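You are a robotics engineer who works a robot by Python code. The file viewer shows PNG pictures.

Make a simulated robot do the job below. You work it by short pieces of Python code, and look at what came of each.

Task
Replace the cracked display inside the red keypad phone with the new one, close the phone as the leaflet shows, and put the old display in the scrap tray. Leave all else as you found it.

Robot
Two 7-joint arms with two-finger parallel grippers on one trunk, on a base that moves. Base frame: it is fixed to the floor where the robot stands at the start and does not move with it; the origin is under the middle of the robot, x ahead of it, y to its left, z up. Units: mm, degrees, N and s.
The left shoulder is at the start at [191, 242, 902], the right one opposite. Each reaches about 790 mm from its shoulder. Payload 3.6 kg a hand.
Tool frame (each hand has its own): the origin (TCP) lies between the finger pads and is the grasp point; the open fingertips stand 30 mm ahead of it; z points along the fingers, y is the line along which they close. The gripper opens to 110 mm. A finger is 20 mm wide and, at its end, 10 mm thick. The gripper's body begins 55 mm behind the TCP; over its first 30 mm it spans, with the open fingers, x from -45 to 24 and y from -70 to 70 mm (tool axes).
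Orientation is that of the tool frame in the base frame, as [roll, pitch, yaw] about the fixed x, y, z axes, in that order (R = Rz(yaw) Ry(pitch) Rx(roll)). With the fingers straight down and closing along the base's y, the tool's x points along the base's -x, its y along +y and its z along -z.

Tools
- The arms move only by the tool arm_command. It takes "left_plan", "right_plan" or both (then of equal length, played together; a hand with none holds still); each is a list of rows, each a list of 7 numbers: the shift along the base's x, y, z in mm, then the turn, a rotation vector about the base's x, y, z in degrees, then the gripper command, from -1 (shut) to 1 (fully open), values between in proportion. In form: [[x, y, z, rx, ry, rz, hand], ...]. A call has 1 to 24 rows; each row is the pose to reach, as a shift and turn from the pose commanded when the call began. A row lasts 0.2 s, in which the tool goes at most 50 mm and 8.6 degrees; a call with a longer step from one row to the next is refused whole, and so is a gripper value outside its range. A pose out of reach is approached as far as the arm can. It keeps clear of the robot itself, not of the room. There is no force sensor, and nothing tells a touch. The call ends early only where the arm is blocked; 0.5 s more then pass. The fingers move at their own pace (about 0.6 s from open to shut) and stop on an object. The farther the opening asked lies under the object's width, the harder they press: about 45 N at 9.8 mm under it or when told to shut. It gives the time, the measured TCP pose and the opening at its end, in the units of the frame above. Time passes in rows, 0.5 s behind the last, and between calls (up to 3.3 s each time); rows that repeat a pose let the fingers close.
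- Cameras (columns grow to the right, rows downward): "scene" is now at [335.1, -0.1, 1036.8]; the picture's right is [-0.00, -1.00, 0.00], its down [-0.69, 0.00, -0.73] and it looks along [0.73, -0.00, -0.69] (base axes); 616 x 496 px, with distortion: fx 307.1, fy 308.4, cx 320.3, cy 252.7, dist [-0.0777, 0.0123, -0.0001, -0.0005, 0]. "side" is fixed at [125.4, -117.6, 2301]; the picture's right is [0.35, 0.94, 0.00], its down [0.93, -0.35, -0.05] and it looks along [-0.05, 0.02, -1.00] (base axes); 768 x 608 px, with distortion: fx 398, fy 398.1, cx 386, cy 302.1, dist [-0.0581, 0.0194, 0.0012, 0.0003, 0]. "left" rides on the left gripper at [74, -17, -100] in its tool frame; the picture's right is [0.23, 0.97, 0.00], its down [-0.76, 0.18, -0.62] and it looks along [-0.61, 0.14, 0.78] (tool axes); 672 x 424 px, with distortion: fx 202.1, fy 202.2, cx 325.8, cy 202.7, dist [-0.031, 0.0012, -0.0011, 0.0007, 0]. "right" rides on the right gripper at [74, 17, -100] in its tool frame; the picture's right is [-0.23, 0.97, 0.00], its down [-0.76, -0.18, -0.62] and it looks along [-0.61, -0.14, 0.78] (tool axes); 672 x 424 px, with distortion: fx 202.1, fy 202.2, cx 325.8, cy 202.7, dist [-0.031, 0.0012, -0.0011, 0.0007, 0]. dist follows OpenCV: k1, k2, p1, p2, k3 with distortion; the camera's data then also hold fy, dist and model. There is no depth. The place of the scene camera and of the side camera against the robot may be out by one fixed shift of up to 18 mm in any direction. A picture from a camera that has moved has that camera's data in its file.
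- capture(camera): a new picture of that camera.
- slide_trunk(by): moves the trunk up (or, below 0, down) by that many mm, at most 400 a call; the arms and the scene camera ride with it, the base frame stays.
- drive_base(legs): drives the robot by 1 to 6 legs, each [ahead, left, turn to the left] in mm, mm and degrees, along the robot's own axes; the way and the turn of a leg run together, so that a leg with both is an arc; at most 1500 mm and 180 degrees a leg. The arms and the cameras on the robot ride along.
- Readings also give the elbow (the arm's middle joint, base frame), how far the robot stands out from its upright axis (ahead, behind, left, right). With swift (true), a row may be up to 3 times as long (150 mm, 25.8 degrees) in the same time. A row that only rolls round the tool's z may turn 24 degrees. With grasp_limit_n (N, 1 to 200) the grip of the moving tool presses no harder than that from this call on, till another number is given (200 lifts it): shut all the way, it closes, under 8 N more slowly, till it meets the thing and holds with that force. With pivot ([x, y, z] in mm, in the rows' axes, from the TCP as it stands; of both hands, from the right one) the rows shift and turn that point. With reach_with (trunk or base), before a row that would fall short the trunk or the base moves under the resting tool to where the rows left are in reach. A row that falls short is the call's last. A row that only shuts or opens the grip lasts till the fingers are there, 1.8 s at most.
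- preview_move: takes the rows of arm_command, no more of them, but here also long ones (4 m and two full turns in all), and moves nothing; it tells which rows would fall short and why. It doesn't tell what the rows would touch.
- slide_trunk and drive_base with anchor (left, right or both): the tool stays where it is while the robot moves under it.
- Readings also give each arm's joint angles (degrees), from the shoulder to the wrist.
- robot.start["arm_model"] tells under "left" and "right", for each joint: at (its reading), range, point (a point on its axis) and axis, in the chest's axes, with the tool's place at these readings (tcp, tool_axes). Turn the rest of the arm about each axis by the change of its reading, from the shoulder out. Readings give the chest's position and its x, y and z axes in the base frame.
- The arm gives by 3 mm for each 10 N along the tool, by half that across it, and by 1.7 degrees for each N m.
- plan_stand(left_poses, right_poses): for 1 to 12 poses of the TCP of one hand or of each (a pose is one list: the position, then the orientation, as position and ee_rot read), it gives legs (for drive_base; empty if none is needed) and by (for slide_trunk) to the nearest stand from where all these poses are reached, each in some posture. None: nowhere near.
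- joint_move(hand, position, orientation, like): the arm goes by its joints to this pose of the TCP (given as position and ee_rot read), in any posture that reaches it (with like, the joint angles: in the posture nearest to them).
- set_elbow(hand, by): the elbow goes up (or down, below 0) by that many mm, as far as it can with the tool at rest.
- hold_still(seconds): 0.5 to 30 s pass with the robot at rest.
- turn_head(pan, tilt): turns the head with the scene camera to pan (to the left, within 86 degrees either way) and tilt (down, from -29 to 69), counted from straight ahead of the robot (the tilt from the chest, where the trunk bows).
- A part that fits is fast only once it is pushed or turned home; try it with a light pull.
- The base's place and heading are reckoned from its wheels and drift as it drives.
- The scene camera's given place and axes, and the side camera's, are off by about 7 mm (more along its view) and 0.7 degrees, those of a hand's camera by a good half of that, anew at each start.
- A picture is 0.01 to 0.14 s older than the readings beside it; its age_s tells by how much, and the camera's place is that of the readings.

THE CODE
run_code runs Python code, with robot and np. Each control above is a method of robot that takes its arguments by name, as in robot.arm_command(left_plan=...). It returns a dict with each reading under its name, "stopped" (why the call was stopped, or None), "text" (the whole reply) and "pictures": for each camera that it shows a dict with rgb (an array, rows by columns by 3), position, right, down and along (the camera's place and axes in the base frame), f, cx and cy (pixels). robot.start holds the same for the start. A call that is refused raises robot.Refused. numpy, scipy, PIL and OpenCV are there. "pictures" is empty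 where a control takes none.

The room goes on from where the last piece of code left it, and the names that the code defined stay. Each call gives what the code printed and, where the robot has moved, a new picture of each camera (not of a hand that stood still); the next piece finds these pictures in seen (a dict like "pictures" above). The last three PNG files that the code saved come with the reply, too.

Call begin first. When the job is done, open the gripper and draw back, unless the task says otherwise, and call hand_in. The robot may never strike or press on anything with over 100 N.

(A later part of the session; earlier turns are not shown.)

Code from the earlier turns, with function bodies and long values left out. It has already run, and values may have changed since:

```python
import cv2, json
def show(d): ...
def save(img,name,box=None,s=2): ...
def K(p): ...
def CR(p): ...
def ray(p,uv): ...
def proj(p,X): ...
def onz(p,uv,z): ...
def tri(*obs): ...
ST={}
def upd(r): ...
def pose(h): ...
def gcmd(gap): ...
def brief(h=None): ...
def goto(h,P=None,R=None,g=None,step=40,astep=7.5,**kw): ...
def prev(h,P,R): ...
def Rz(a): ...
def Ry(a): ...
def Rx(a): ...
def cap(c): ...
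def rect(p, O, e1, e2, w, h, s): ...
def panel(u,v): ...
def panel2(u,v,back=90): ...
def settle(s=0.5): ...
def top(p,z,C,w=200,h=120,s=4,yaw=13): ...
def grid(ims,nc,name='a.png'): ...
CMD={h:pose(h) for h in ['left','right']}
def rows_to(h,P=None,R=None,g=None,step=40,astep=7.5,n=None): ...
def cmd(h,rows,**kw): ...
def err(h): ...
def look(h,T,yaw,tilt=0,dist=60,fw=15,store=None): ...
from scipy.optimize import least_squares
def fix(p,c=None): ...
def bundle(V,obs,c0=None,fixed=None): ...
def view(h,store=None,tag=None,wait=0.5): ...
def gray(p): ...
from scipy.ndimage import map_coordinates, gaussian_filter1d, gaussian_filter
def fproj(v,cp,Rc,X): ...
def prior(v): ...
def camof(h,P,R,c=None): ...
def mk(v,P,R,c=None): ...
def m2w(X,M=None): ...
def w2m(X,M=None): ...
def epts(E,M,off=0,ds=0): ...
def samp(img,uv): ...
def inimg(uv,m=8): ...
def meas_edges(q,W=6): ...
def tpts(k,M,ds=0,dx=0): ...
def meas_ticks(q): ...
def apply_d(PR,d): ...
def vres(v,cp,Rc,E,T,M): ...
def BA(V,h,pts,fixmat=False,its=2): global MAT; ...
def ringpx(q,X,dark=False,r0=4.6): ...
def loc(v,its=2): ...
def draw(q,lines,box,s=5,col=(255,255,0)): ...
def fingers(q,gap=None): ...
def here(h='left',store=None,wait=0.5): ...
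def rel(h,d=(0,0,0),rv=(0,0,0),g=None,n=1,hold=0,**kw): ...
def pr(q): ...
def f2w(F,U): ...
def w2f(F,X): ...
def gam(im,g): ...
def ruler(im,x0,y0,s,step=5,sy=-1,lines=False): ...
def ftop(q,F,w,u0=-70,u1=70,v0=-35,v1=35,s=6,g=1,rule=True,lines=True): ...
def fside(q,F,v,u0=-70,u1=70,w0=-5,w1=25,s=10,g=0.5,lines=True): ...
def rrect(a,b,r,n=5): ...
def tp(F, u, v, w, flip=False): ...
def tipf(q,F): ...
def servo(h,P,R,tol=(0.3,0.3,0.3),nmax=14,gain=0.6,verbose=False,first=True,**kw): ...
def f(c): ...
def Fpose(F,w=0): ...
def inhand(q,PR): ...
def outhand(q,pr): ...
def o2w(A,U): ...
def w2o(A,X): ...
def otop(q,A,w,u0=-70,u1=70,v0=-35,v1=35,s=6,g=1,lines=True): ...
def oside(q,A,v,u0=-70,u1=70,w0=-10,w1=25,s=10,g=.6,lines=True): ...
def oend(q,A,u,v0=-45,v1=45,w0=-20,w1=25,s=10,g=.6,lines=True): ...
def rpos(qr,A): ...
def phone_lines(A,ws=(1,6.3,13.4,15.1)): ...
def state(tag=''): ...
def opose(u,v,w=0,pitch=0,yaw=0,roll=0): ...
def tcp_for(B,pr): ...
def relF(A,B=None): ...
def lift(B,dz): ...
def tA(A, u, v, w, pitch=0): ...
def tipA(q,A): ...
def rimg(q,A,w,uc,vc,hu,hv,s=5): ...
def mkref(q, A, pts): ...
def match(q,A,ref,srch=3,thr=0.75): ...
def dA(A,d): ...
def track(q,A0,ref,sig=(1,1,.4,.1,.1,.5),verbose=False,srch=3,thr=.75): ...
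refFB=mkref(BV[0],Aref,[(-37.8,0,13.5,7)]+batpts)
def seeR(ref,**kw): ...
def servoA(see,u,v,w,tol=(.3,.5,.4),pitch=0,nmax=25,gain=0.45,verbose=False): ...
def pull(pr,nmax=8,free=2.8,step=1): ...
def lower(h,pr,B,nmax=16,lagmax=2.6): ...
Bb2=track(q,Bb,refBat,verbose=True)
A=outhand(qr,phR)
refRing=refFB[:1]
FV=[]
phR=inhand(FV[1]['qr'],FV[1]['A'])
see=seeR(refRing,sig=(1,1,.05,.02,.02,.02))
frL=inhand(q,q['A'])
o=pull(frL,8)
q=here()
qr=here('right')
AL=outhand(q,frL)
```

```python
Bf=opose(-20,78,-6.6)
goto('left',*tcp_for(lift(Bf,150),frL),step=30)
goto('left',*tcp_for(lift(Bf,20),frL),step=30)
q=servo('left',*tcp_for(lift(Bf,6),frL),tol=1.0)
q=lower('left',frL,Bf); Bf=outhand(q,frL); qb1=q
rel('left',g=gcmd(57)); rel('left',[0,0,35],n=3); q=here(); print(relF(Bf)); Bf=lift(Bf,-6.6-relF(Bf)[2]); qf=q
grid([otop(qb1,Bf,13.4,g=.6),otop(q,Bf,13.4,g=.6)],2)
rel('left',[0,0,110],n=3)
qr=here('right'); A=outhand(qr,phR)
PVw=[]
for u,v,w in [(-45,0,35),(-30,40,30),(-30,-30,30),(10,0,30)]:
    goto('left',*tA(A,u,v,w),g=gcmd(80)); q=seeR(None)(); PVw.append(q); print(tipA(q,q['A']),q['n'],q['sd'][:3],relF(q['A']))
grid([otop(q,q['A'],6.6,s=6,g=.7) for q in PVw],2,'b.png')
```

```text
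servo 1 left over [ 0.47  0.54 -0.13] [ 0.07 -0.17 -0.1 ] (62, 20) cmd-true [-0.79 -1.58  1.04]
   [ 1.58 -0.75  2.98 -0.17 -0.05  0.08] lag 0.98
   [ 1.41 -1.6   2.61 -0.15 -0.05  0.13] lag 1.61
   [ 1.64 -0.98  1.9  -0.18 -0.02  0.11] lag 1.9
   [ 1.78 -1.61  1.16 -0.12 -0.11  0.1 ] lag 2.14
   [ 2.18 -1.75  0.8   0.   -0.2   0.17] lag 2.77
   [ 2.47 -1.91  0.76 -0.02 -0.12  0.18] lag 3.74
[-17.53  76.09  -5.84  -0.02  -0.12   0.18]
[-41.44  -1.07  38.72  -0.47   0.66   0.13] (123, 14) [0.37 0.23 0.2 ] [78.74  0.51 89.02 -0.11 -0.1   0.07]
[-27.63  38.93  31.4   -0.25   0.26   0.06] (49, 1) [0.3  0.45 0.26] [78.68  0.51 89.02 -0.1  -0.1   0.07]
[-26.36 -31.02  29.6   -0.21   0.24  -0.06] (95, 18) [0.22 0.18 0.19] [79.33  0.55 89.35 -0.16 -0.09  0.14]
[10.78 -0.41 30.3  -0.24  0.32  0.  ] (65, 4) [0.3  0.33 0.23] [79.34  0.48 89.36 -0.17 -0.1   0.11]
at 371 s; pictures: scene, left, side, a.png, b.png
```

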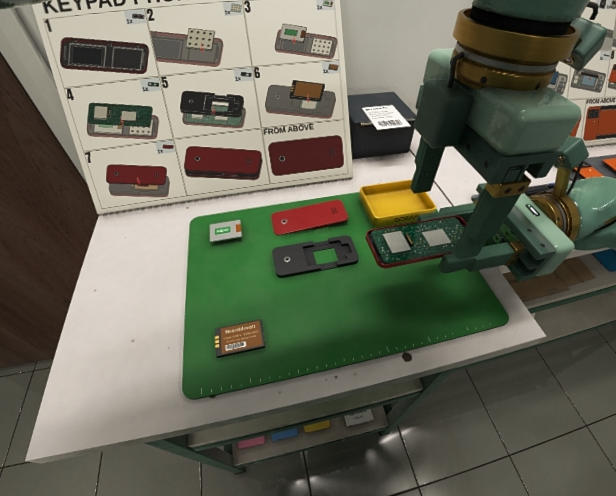

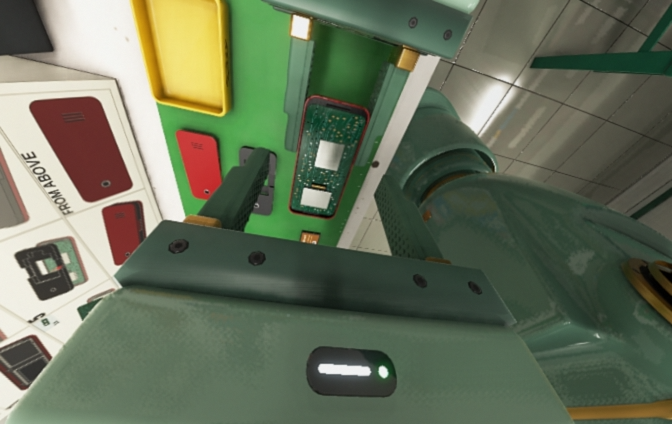

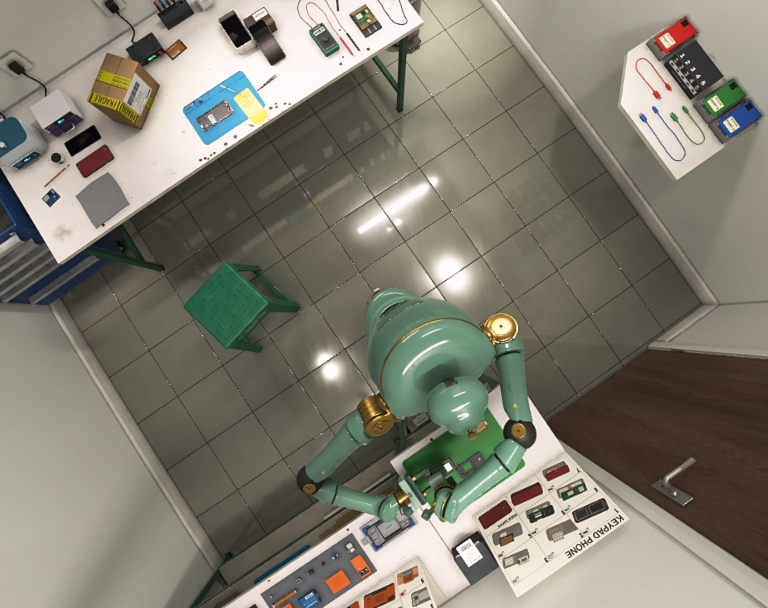

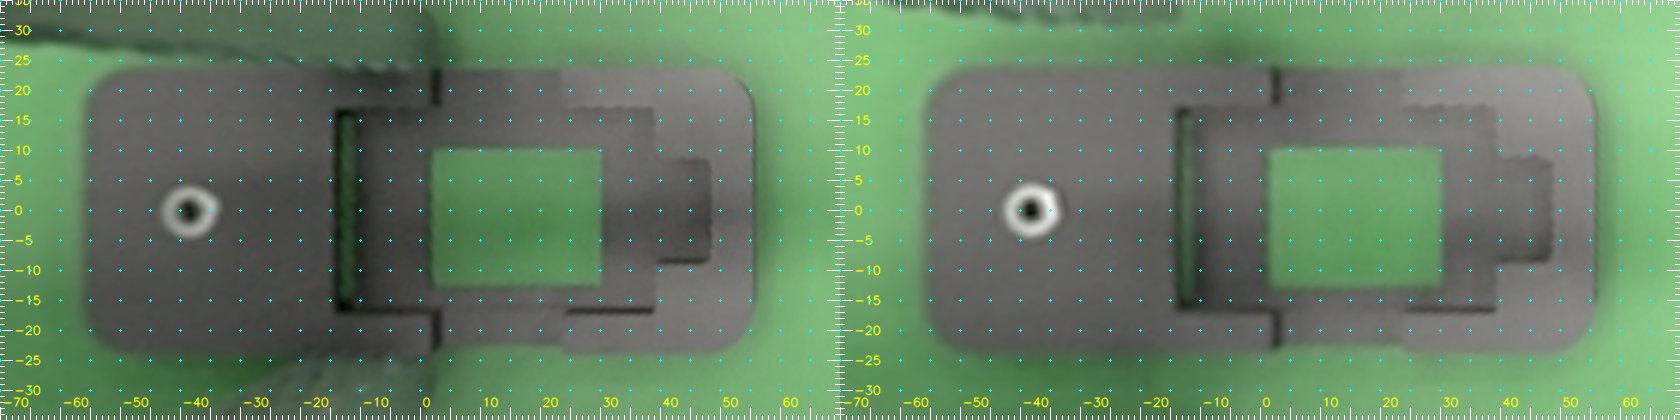

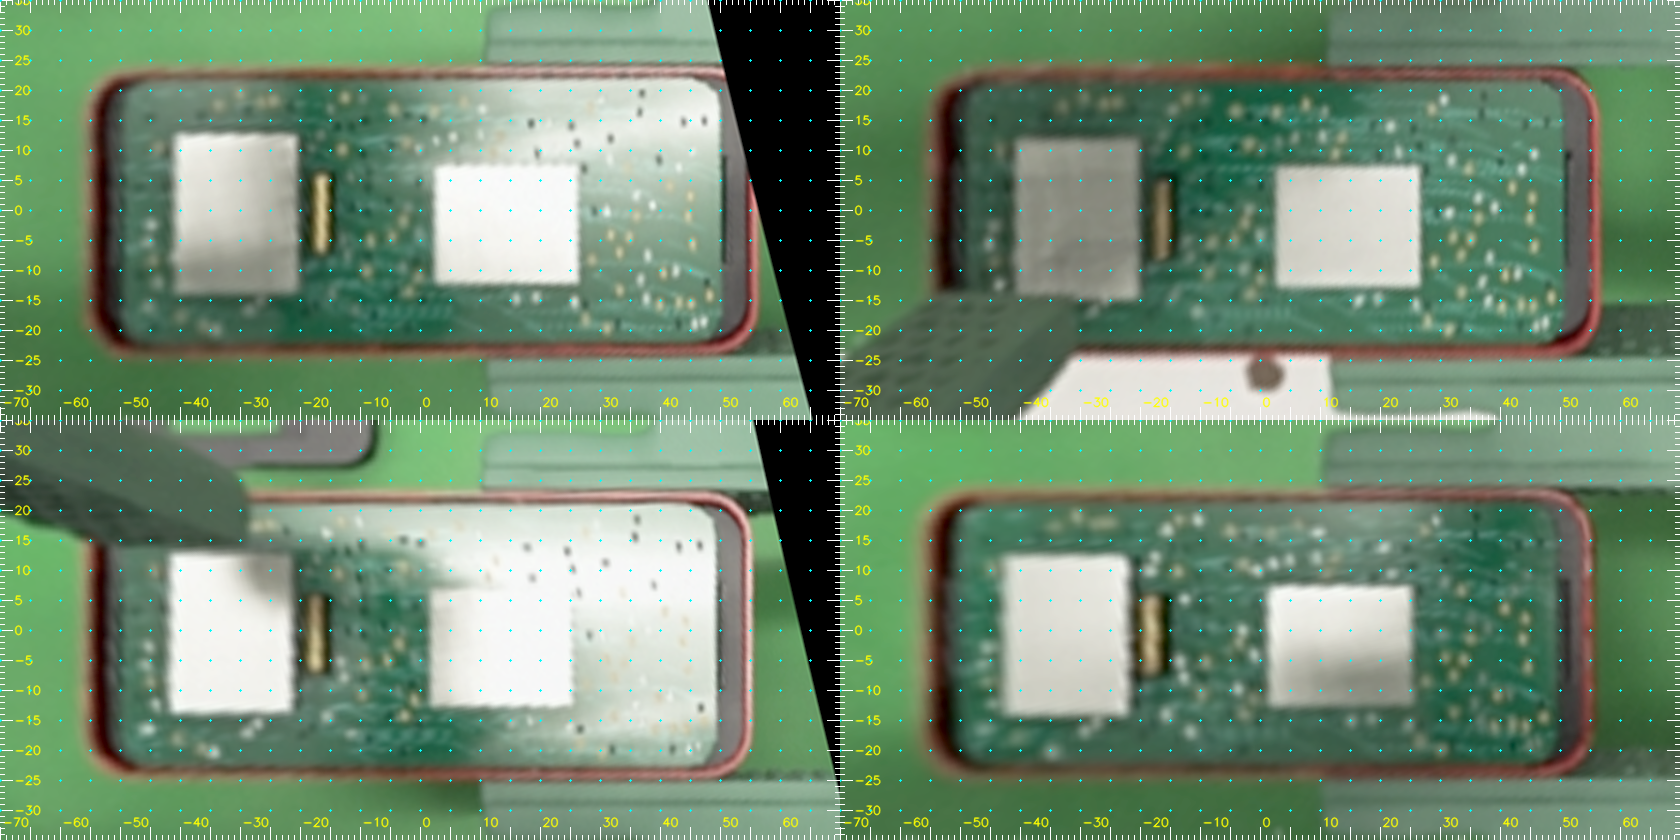

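```python
qr=PVw[-1]['qr']; A=PVw[-1]['A']
qr=here('right'); A=outhand(qr,phR)
save(gam(qr['rgb'],.7),'a.png',[270,115,380,220],10)
grid([oend(qr,A,-20.3,-30,30,-10,20,s=14),oend(qr,A,55.7,-30,30,-10,20,s=14)],2,'b.png')
```

```text
at 372 s; pictures: scene, side, a.png, b.png
```

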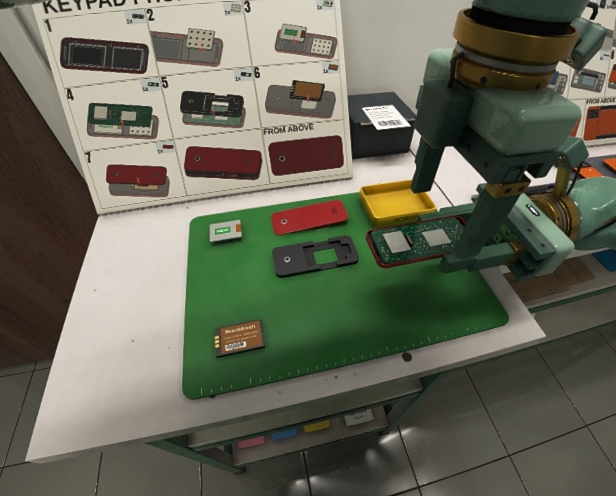

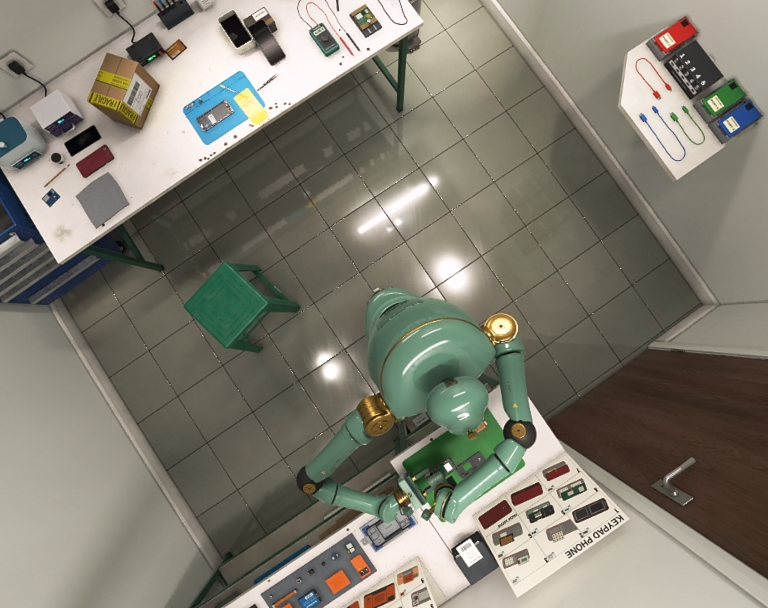

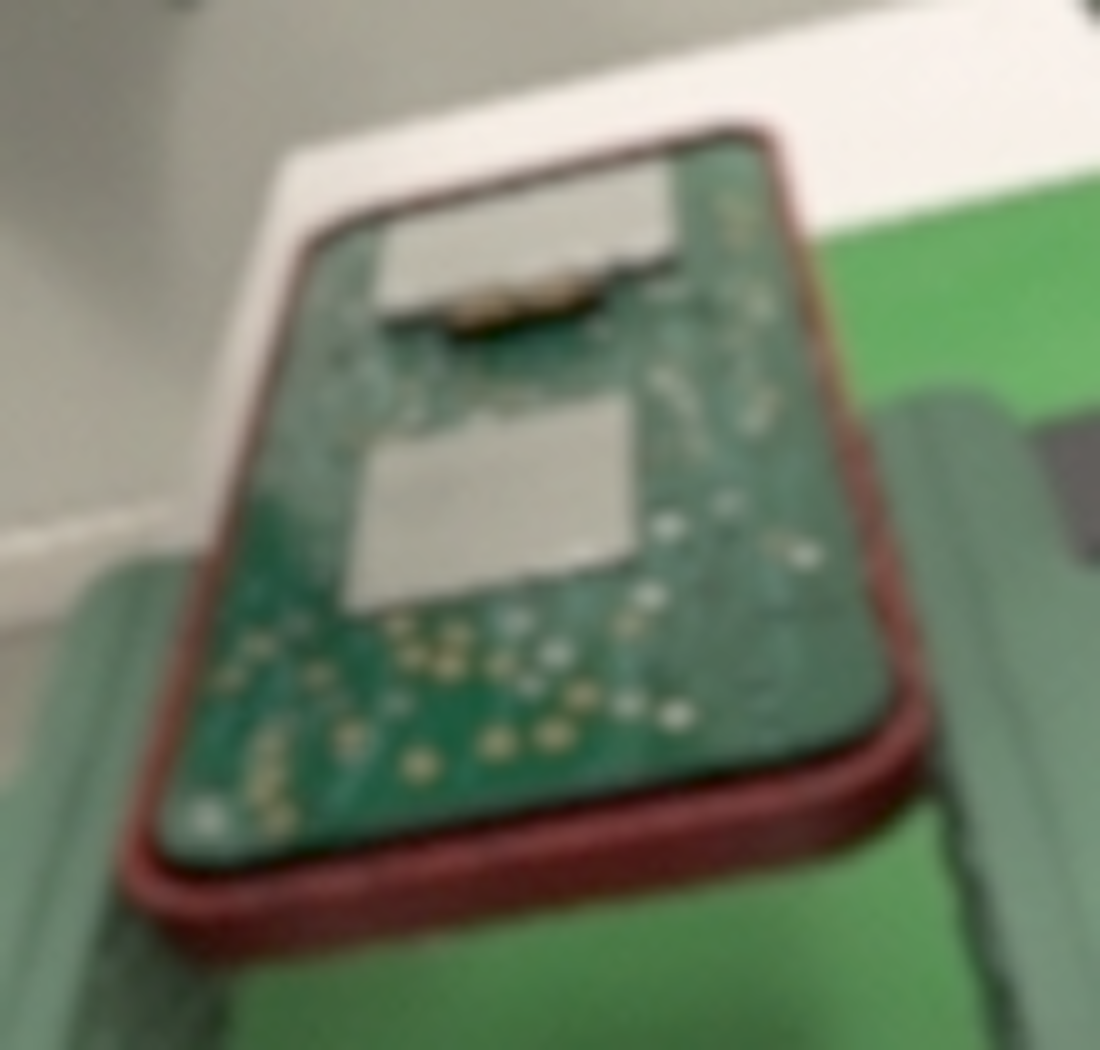

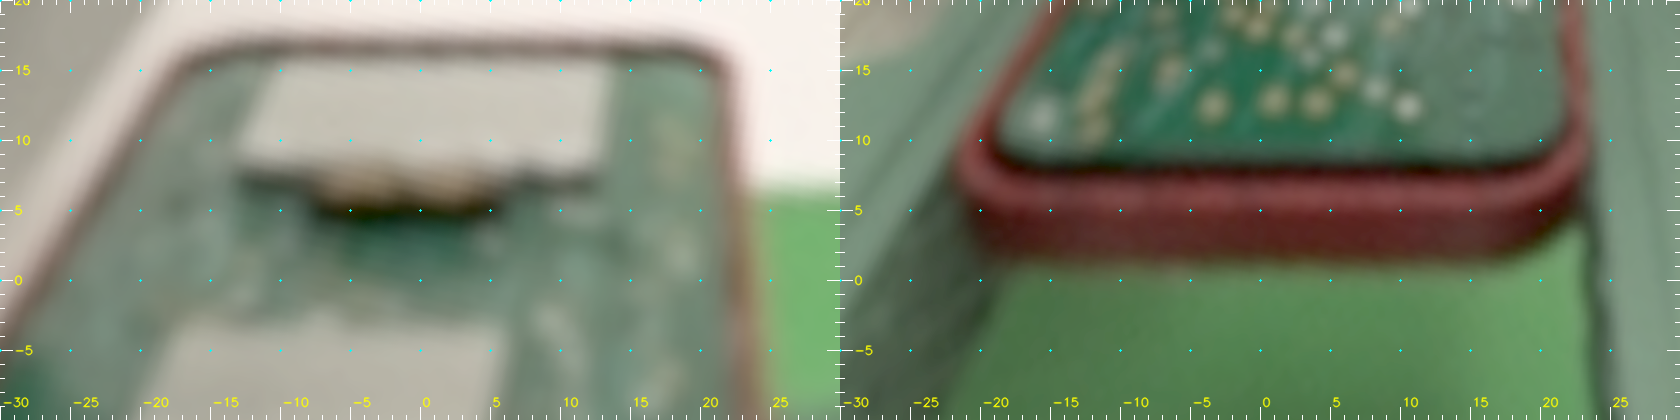

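```python
def outline(a,b,r,step=3,cu=0,cv=0):
    P=[];N=[]
    for sg in(1,-1):
        for u in np.arange(-(a-r-1),a-r-.9,step): P.append([u,sg*b]);N.append([0,sg])
        for v in np.arange(-(b-r-1),b-r-.9,step/1.5): P.append([sg*a,v]);N.append([sg,0])
    return np.array(P)+[cu,cv],np.array(N,float)
def in_finger(q,X):
    # is the sight line from the camera to X cut by the own fingers?
    P,R=q['T']; c=R.inv().apply(q['position']-P); x=R.inv().apply(X-P); hit=np.zeros(len(X),bool)
    for t in np.linspace(0.3,1,60):
        p=c+(x-c)*t; hit|=(abs(p[:,0])<13)&(abs(p[:,1])>q['gap']/2-3)&(abs(p[:,1])<q['gap']/2+np.where(p[:,2]<10,19,13))&(p[:,2]<33)
    return hit
def etrack(q,A0,OL,wt,wb,sig=(1.5,1.5,.02,.02,.02,1),fn=lambda c:c[...,0]-c[...,1],minc=18,W=2.5,verbose=True,keep=None):
    P,N=OL; img=q['rgb'].astype(float); cp,Rc=q['position'],CR(q); d=np.zeros(7); sig=np.r_[sig,.5]
    for it in range(3):
        A=dA(A0,d[:6]); cam=w2o(A,cp); vis=((cam[:2]-P)*N).sum(1)>0
        U=np.c_[P,np.where(vis,wb,wt)]; N3=np.c_[N,0*N[:,0]]; ts=np.arange(-W,W+.01,.1); obs=[]
        bad=in_finger(q,o2w(A,U))|~inimg(fproj(q,cp,Rc,o2w(A,U)),5)
        if keep is not None: bad|=~keep(U)
        for i in np.where(~bad)[0]:
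            T3=np.array([-N[i,1],N[i,0],0]); pr=np.mean([fn(samp(img,fproj(q,cp,Rc,o2w(A,U[i]+k*T3+ts[:,None]*N3[i])))) for k in(-1,0,1)],0)
            g=-np.gradient(gaussian_filter1d(pr,2)); k=np.argmax(g)
            if k<5 or k>len(ts)-6: continue
            if pr[max(k-10,0)]-pr[min(k+10,len(ts)-1)]<minc: continue
            ww=np.clip(g-.5*g[k],0,None); ww[abs(np.arange(len(g))-k)>9]=0; t=ww@ts/ww.sum()
            obs.append((i,o2w(A,U[i]+t*N3[i])))
        I=np.array([o[0] for o in obs]); X=np.array([o[1] for o in obs])
        def f(d):
            B=dA(A0,d[:6]); c=w2o(B,cp); x=w2o(B,X); x=c+(x-c)*((U[I,2]-c[2])/(x[:,2]-c[2]))[:,None]
            return np.r_[(((x-U[I])*N3[I]).sum(1)-d[6])/0.2,d/sig]
        s=least_squares(f,d,loss='cauchy',f_scale=1.5); d=s.x
    if verbose:
        r=s.fun[:-7]*.2; print('   etrack d',d,'sides',[(int(m.sum()),round(float(np.median(r[m])),2)) if m.any() else 0 for m in [N[I,0]>0,N[I,0]<0,N[I,1]>0,N[I,1]<0]],'mad',round(np.median(abs(r)),2))
    return dA(A0,d[:6])
OLp=outline(55.7,23.7,7.5)
for q in PVw: q['A']=etrack(q,outhand(q['qr'],phR),OLp,6.3,1.5)
grid([otop(q,q['A'],6.3,s=10,g=.7) for q in (PVw[0],PVw[3])],1,'b.png')
```

```text
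etrack d [ 0.21 -0.32 -0.   -0.   -0.    0.26  0.75] sides [(4, -0.16), (16, -0.03), (32, 0.02), (32, -0.0)] mad 0.05
   etrack d [ 0.54 -1.05  0.    0.    0.01 -0.13  0.51] sides [(16, 0.1), (11, 0.19), (32, 0.01), (19, -0.1)] mad 0.13
   etrack d [-0.57 -0.87 -0.01  0.   -0.01 -0.01  0.55] sides [(16, -0.13), (13, -0.16), (23, 0.11), (32, 0.06)] mad 0.1
   etrack d [-1.41 -0.64 -0.   -0.   -0.71  0.19  0.75] sides [(16, -0.03), (16, -0.07), (32, 0.01), (32, 0.06)] mad 0.08
at 372 s; pictures: b.png
```

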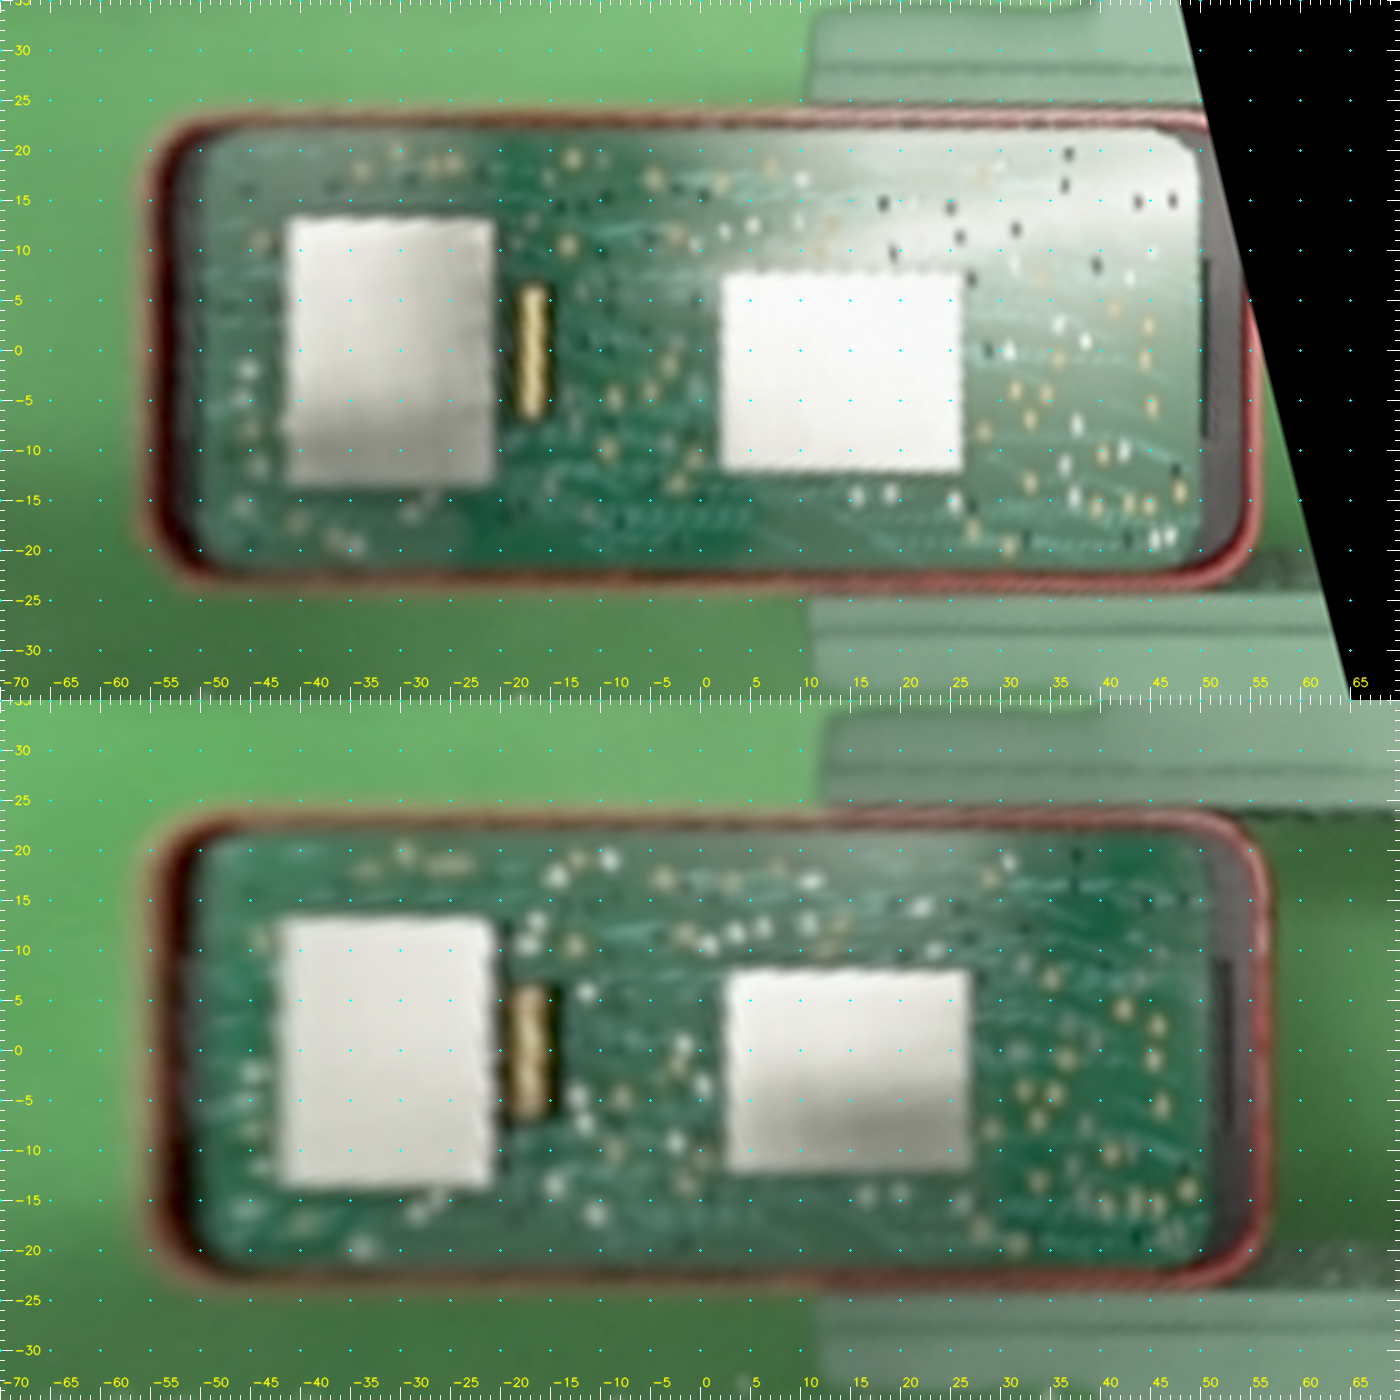

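```python
RED=lambda c:c[...,0]-c[...,1]
BRI=lambda c:c[...,0]+c[...,2]
def emeas(q,A,OL,wt,wb,fn,minc,W,keep=None):
    P,N=OL; img=q['rgb'].astype(float); cp,Rc=q['position'],CR(q); cam=w2o(A,cp)
    slope=((cam[:2]-P)*N).sum(1)/(cam[2]-wt)
    U=np.c_[P,np.full(len(P),wt)]; N3=np.c_[N,0*N[:,0]]; ts=np.arange(-W,W+.01,.1); obs=[]
    bad=in_finger(q,o2w(A,U))|~inimg(fproj(q,cp,Rc,o2w(A,U)),5)|(slope*(wt-wb)>0.25)
    if keep is not None: bad|=~keep(U)
    for i in np.where(~bad)[0]:
        T3=np.array([-N[i,1],N[i,0],0]); pr=np.mean([fn(samp(img,fproj(q,cp,Rc,o2w(A,U[i]+k*T3+ts[:,None]*N3[i])))) for k in(-1,0,1)],0)
        g=-np.gradient(gaussian_filter1d(pr,2)); k=np.argmax(g)
        if k<5 or k>len(ts)-6: continue
        if pr[max(k-10,0)]-pr[min(k+10,len(ts)-1)]<minc: continue
        ww=np.clip(g-.5*g[k],0,None); ww[abs(np.arange(len(g))-k)>9]=0; t=ww@ts/ww.sum()
        obs.append(np.r_[U[i],N3[i],o2w(A,U[i]+t*N3[i])])
    return np.array(obs).reshape(-1,9)
def etrack(q,A0,parts,sig=(1.5,1.5,.02,.02,.02,1),W=2.5,verbose=True,pref=None,its=3):
    # parts: list of dict(OL,wt,wb,fn,minc,off,offsig)
    cp,Rc=q['position'],CR(q); n=len(parts); d0=np.r_[np.zeros(6),[p.get('off',0) for p in parts]]; d=d0.copy(); sig=np.r_[sig,[p.get('offsig',.3) for p in parts]]
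    for it in range(its):
        A=dA(A0,d[:6]); O=[emeas(q,A,p['OL'],p['wt'],p['wb'],p['fn'],p['minc'],W,p.get('keep')) for p in parts]
        K_=np.concatenate([np.full(len(o),k) for k,o in enumerate(O)]).astype(int); O=np.vstack(O)
        M=match(q,A,pref,2.4) if pref else []
        def e(d):
            B=dA(A0,d[:6]); c=w2o(B,cp); x=w2o(B,O[:,6:]) if len(O) else np.zeros((0,3)); x=c+(x-c)*((O[:,2]-c[2])/(x[:,2]-c[2]))[:,None]
            return ((x-O[:,:3])*O[:,3:6]).sum(1)-d[6:][K_]
        def f(d):
            r=e(d)/0.3; r=np.sign(r)*np.sqrt(np.log1p(r*r))
            rp=np.concatenate([(fproj(q,cp,Rc,o2w(dA(A0,d[:6]),m[0]))[0]-m[1])/0.15 for m in M]) if M else []
            return np.r_[r,rp,(d-d0)/sig]
        d=least_squares(f,d).x
    if verbose:
        r=e(d); print('   etrack d',d,[[(int(m.sum()),round(float(np.median(r[m])),2)) if m.any() else 0 for m in [(K_==k)&x for x in (O[:,3]>0,O[:,3]<0,O[:,4]>0,O[:,4]<0)]] for k in range(n)],'pts',len(M))
    return dA(A0,d[:6])
SHELL=dict(OL=OLp,wt=6.3,wb=1.5,fn=RED,minc=18,off=0.6,offsig=.3)
CAN1=dict(OL=outline(10,13,1,cu=-30.8,cv=-0.1),wt=8.0,wb=7.9,fn=BRI,minc=50,off=0.1)
CAN2=dict(OL=outline(12,10,1,cu=14.1,cv=-2.1),wt=6.6,wb=6.5,fn=BRI,minc=50,off=0.1)
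for q in PVw:
    q['A']=etrack(q,outhand(q['qr'],phR),[SHELL]); etrack(q,q['A'],[CAN1]); etrack(q,q['A'],[CAN2]); print()
```

```text
etrack d [ 0.21 -0.31 -0.   -0.   -0.    0.26  0.74] [[(4, -0.16), (16, -0.03), (32, 0.02), (32, -0.0)]] pts 0
   etrack d [ 0.53  0.03 -0.   -0.   -0.   -0.08  0.1 ] [[(12, -0.02), (12, -0.05), (6, 0.01), (6, 0.05)]] pts 0
   etrack d [ 0.1  -0.01 -0.    0.    0.   -0.13 -0.11] [[(9, 0.05), (9, 0.04), (7, -0.07), (7, -0.07)]] pts 0

   etrack d [ 0.52 -1.07  0.    0.    0.    0.44  0.61] [[(16, 0.01), (11, -0.03), 0, (21, 0.01)]] pts 0
   etrack d [ 0.53  0.13 -0.   -0.   -0.   -0.4   0.18] [[(12, -0.02), (9, -0.02), (6, 0.01), (1, 0.13)]] pts 0
   etrack d [ 0.04  0.32 -0.   -0.   -0.   -0.2  -0.04] [[(9, -0.02), (9, -0.02), (7, 0.03), (7, 0.03)]] pts 0

   etrack d [-0.57 -0.87 -0.    0.   -0.   -0.01  0.55] [[(16, -0.13), (13, -0.17), (23, 0.11), (32, 0.06)]] pts 0
   etrack d [ 0.6   0.31 -0.   -0.   -0.    0.06  0.04] [[(12, -0.02), (11, -0.04), 0, (6, 0.01)]] pts 0
   etrack d [-0.01 -0.04 -0.   -0.    0.    0.17 -0.23] [[(6, -0.0), (9, 0.01), (3, -0.08), (7, -0.04)]] pts 0

   etrack d [-0.75 -0.63  0.    0.    0.    0.09  0.77] [[0, (16, -0.06), (32, -0.0), (32, 0.03)]] pts 0
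   etrack d [ 0.36  0.16 -0.    0.    0.    0.16  0.17] [[(12, 0.03), (12, 0.07), (6, -0.03), (6, -0.03)]] pts 0
   etrack d [ 0.02 -0.   -0.    0.   -0.    0.24 -0.09] [[(9, -0.04), (9, -0.02), (7, 0.03), (7, 0.02)]] pts 0
at 372 s; pictures: none, as the robot has not moved
```

```python
CAN1=dict(OL=outline(10.1,13.1,1,cu=-30.3,cv=0.05),wt=8.0,wb=7.9,fn=BRI,minc=50,off=0.0,offsig=.15)
CAN2=dict(OL=outline(11.9,9.9,1,cu=14.15,cv=-2.1),wt=6.6,wb=6.5,fn=BRI,minc=50,off=0.0,offsig=.15)
phR=inhand(PVw[0]['qr'],dA(PVw[0]['A'],np.array([-.3,-.3,0,0,0,-.2])))
def seeRE(parts,**kw):
    def g():
        q=here(); qr=here('right',wait=0); q['qr']=qr; q['A0']=outhand(qr,phR); q['A']=etrack(q,q['A0'],parts,**kw); return q
    return g
see=seeRE([SHELL,CAN1,CAN2],sig=(1.5,1.5,.4,.05,.05,.5),verbose=False)
A=PVw[3]['A']
goto('left',*tA(A,-30.3,0,25),g=gcmd(34))
q=see(); x=tipA(q,q['A']); print(x)
q=servoA(see,-30.3,0,12,tol=1)
q=servoA(see,-30.3,0,8.6,tol=(.6,.4,.5))
A1=q['A0']; c1=CMD['left'][0][2]-q['T'][0][2]
for k in range(5):
    rel('left',[0,0,-.8]); q=see(); print(tipA(q,q['A']),'holder',relF(q['A0'],A1)[:3],'lag',round(q['T'][0][2]-CMD['left'][0][2]+c1,2))
    if relF(q['A0'],A1)[2]<-0.6 or tipA(q,q['A'])[2]<5.8: break
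grid([otop(q,q['A'],6.6,s=8,g=.7)],1); save(gam(q['qr']['rgb'],.7),'b.png',[270,105,380,220],8)
```

```text
[-28.73  -0.25  25.63   0.02   0.05   0.22]
servoA 2 [-31.21   0.45  12.83  -0.06   0.02   0.19]
servoA 2 [-30.02   0.24   9.09  -0.1   -0.02   0.23]
[-30.98   0.11   8.45  -0.16  -0.03   0.24] holder [-0.02  0.02  0.08] lag 0.29
[-30.82  -0.11   7.13  -0.16  -0.04   0.23] holder [ 0.03 -0.1  -0.03] lag -0.34
[-30.56   0.46   6.42  -0.03  -0.01   0.21] holder [-0.07 -0.12  0.14] lag -0.23
[-30.55   0.37   6.33   0.02   0.07   0.18] holder [-0.03 -0.29 -0.23] lag 0.15
[-30.96   0.19   6.37  -0.11   0.28   0.17] holder [-0.9  -0.04 -1.13] lag 0.36
at 383 s; pictures: scene, right, left, side, a.png, b.png
```

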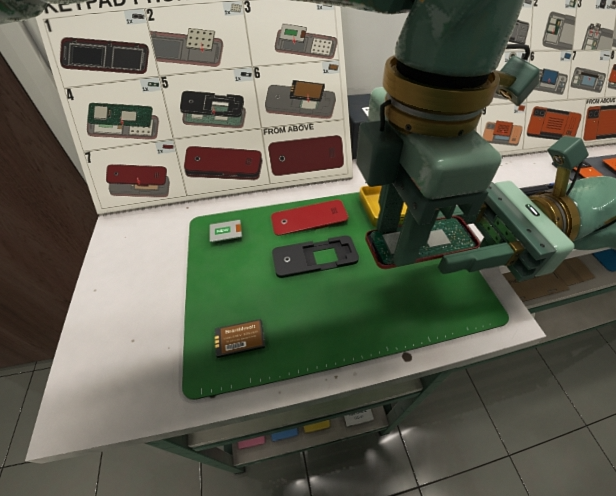

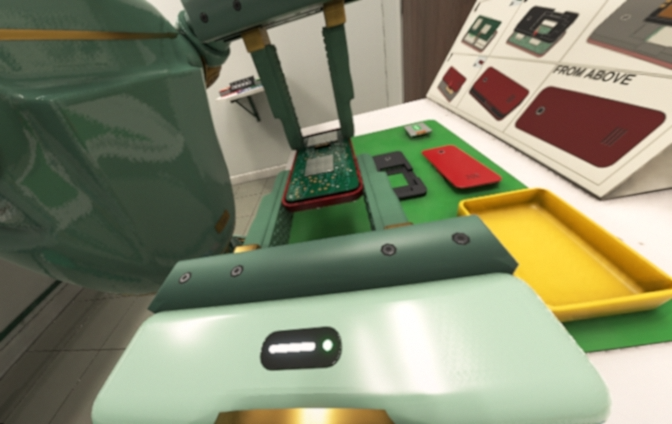

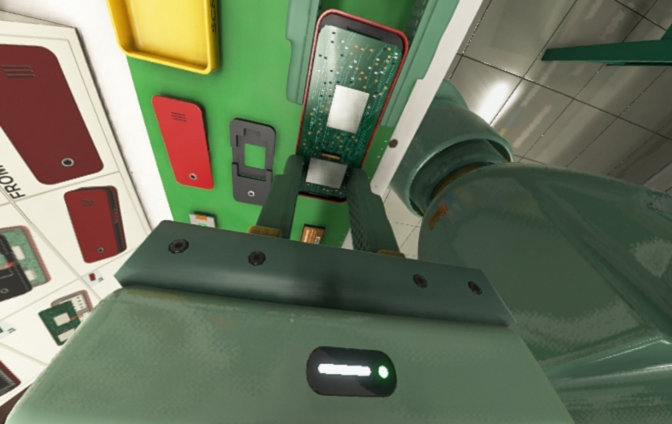

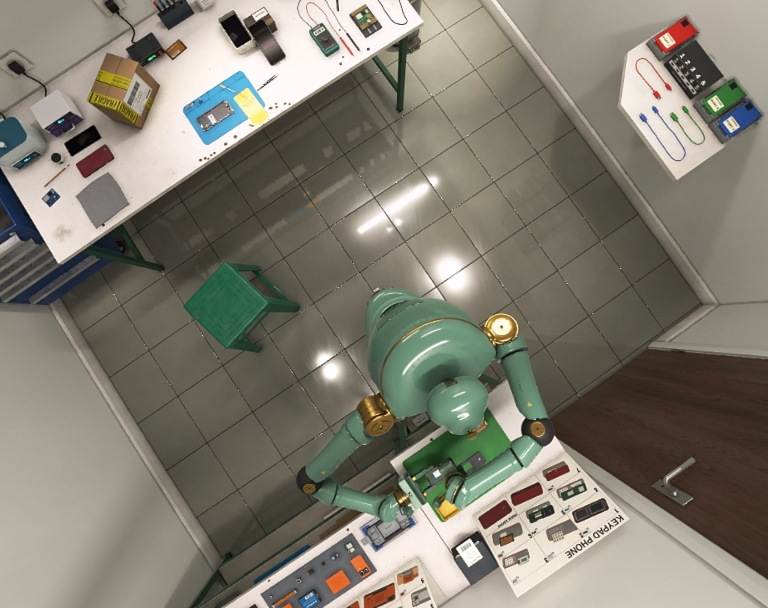

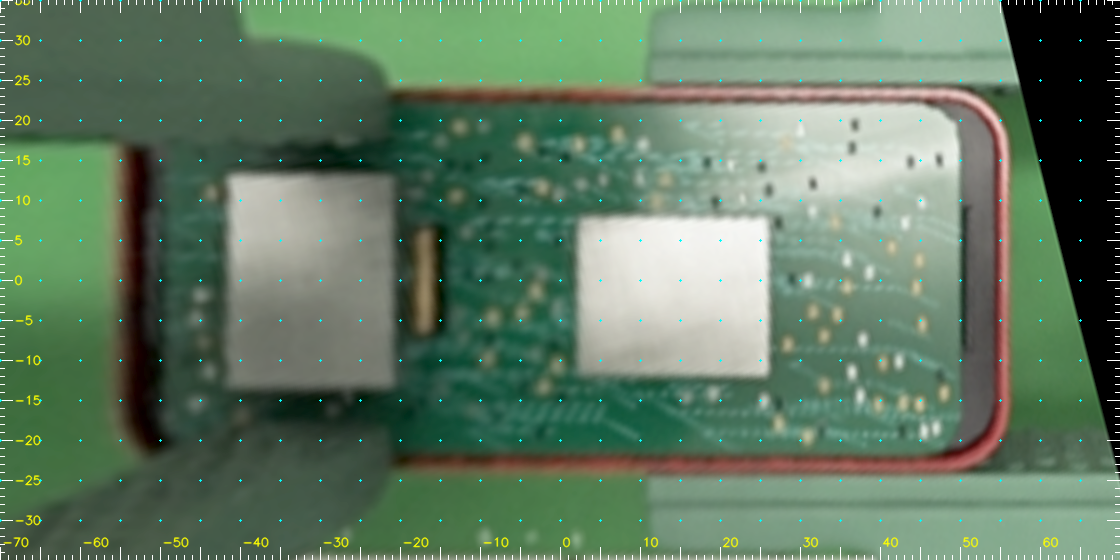

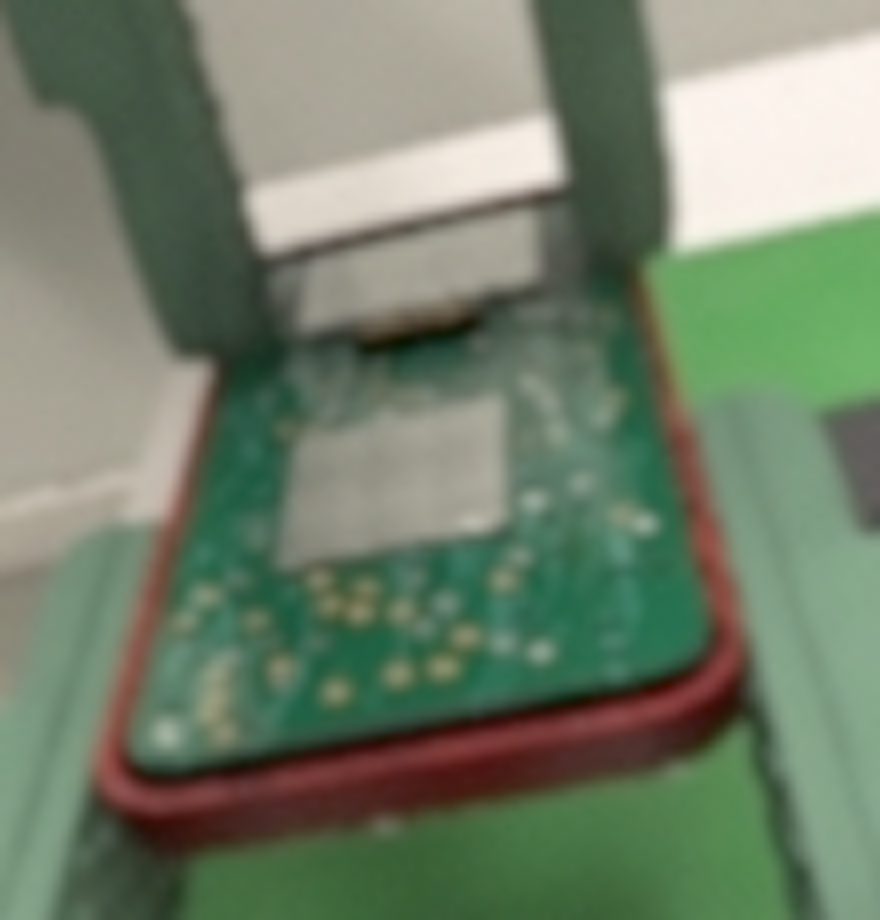

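```python
rel('left',g=-1,grasp_limit_n=15); q=see(); print(ST['left_finger_gap'],tipA(q,q['A']))
bdL=inhand(q,q['A']); bdQ=q
o=pull(bdL,7,free=3.2)
q,qr=o[-1]
B=etrack(q,outhand(q,bdL),[CAN1,CAN2],sig=(1.5,1.5,.3,.3,.5,.5))
grid([cv2.resize(gam(x[1]['rgb'][95:225,250:400],.7),None,fx=4,fy=4,interpolation=cv2.INTER_CUBIC) for x in [o[0],o[len(o)//2],o[-1]]],3)
grid([otop(q,B,6.6,s=8,g=.7)],1,'b.png')
```

```text
25.2 [-31.04   0.5    6.43  -0.08   0.12   0.15]
cmd 1.0 rel [-0.44  0.39  0.01 -0.1  -0.1   0.22] holder moved [ 0.72  0.03  0.5   0.02  0.19 -0.2 ] gaps 25.2 47.4
cmd 2.0 rel [-0.1   0.79  0.28 -0.24 -0.19  0.31] holder moved [ 0.73  0.16  0.6   0.04  0.28 -0.26] gaps 25.2 47.4
cmd 3.0 rel [-0.14  0.51  1.38 -0.03 -0.25  0.18] holder moved [ 0.59 -0.02  0.66 -0.    0.27 -0.18] gaps 25.2 47.4
cmd 4.0 rel [-0.07  0.38  2.83 -0.11 -0.23  0.18] holder moved [ 0.6  -0.15  0.6   0.04  0.27 -0.18] gaps 25.2 47.4
cmd 5.0 rel [-0.37  0.94  3.8  -0.11 -0.24  0.17] holder moved [ 0.58 -0.26  0.54  0.07  0.26 -0.18] gaps 25.2 47.4
   etrack d [-0.01  0.11  0.05 -0.03  0.19 -0.23  0.06 -0.03] [[(10, 0.0), (9, 0.01), 0, 0], [(8, 0.03), (8, 0.01), (7, -0.05), (7, -0.02)]] pts 0
at 390 s; pictures: scene, right, left, side, a.png, b.png
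```

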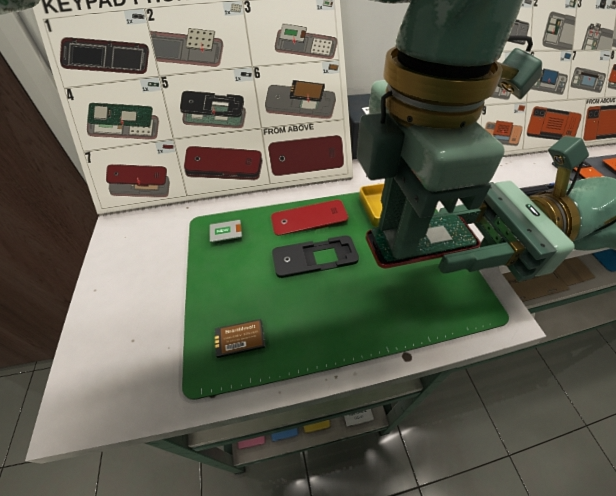

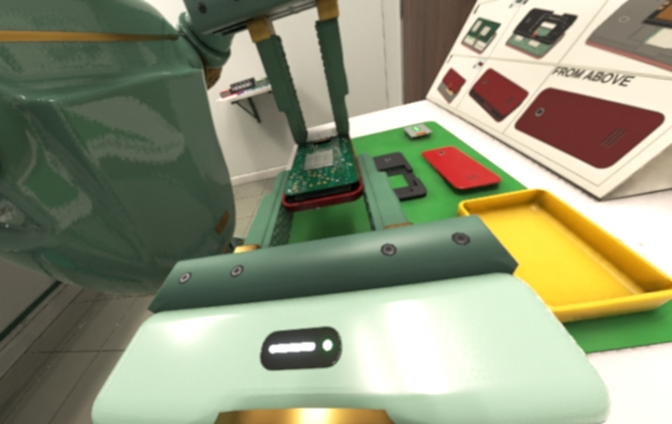

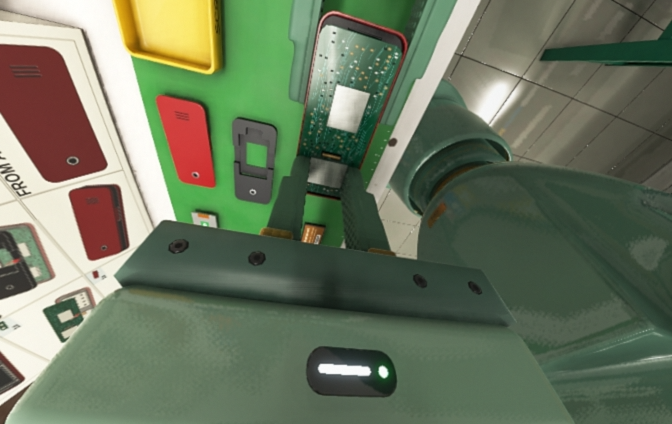

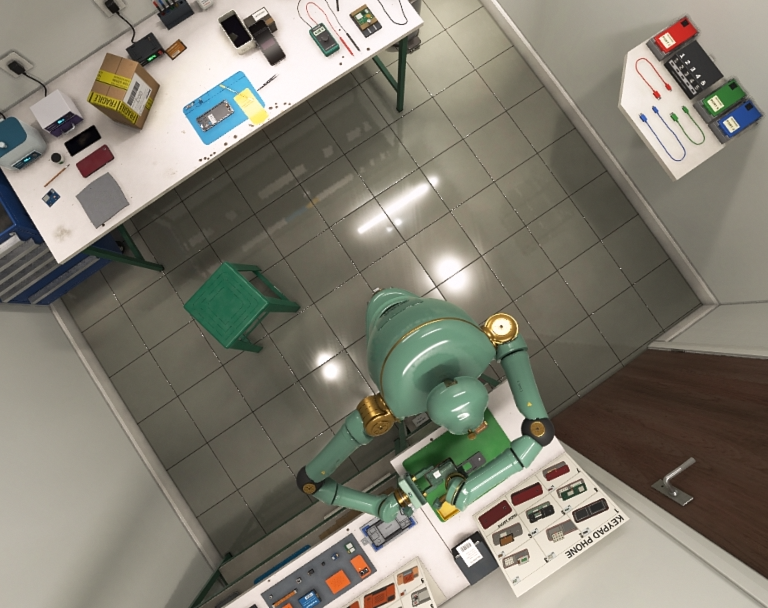

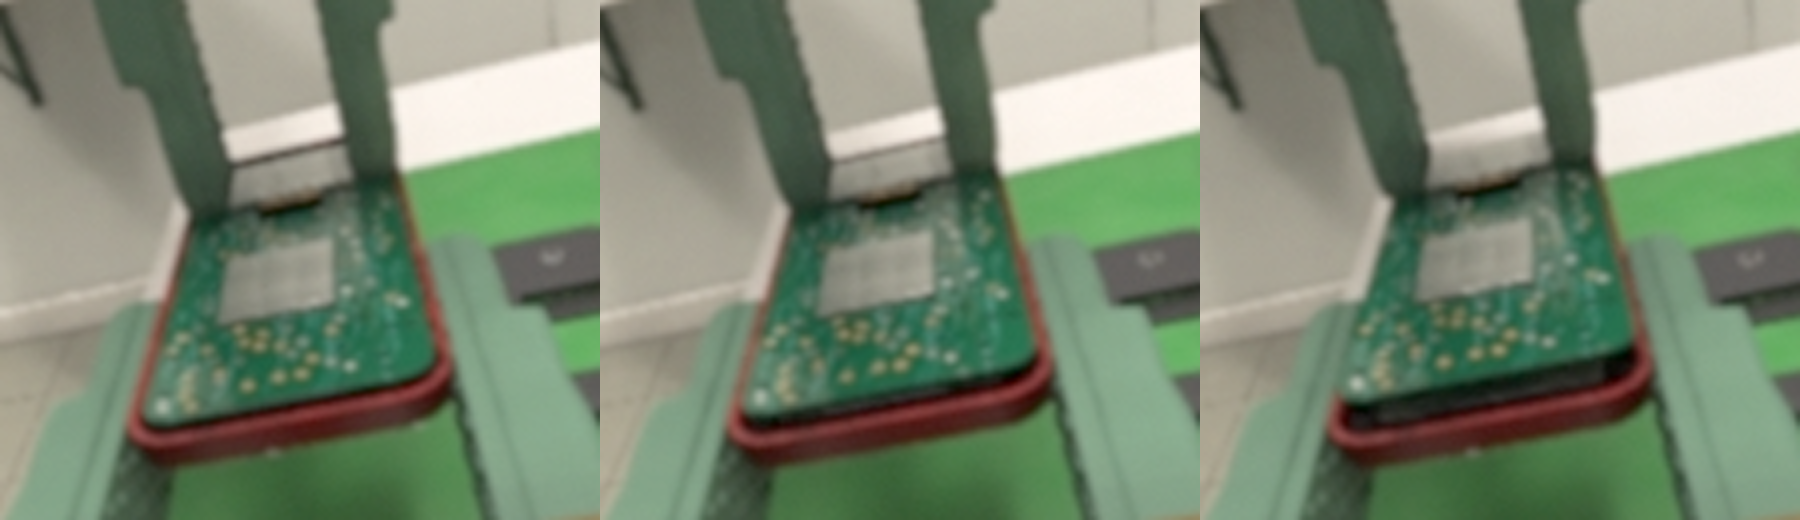

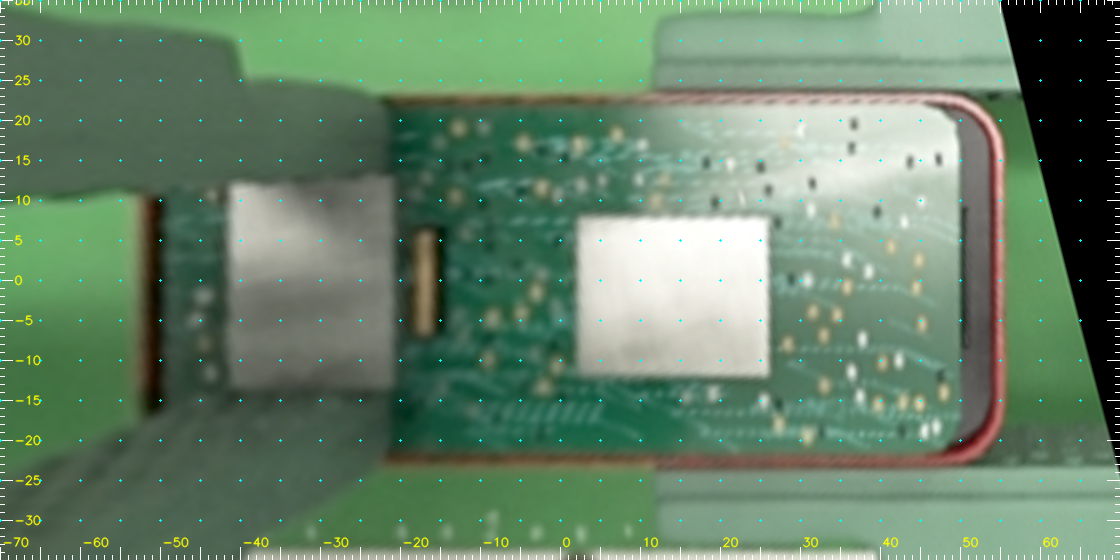

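```python
rel('left',[0,0,10],n=4); rel('left',[0,0,50],n=6); q=here(); qr=here('right'); AR=outhand(qr,phR)
B=etrack(q,outhand(q,bdL),[CAN1,CAN2],sig=(1.5,1.5,.3,.3,.5,.5))
save(gam(qr['rgb'],.6),'a.png',[200,0,440,230],5)
```

```text
etrack d [-0.    0.11  0.05 -0.02  0.19 -0.17  0.05 -0.02] [[(10, -0.0), (9, 0.01), 0, 0], [(8, 0.03), (8, 0.01), (7, -0.03), (7, -0.04)]] pts 0
at 394 s; pictures: scene, left, side, a.png
```

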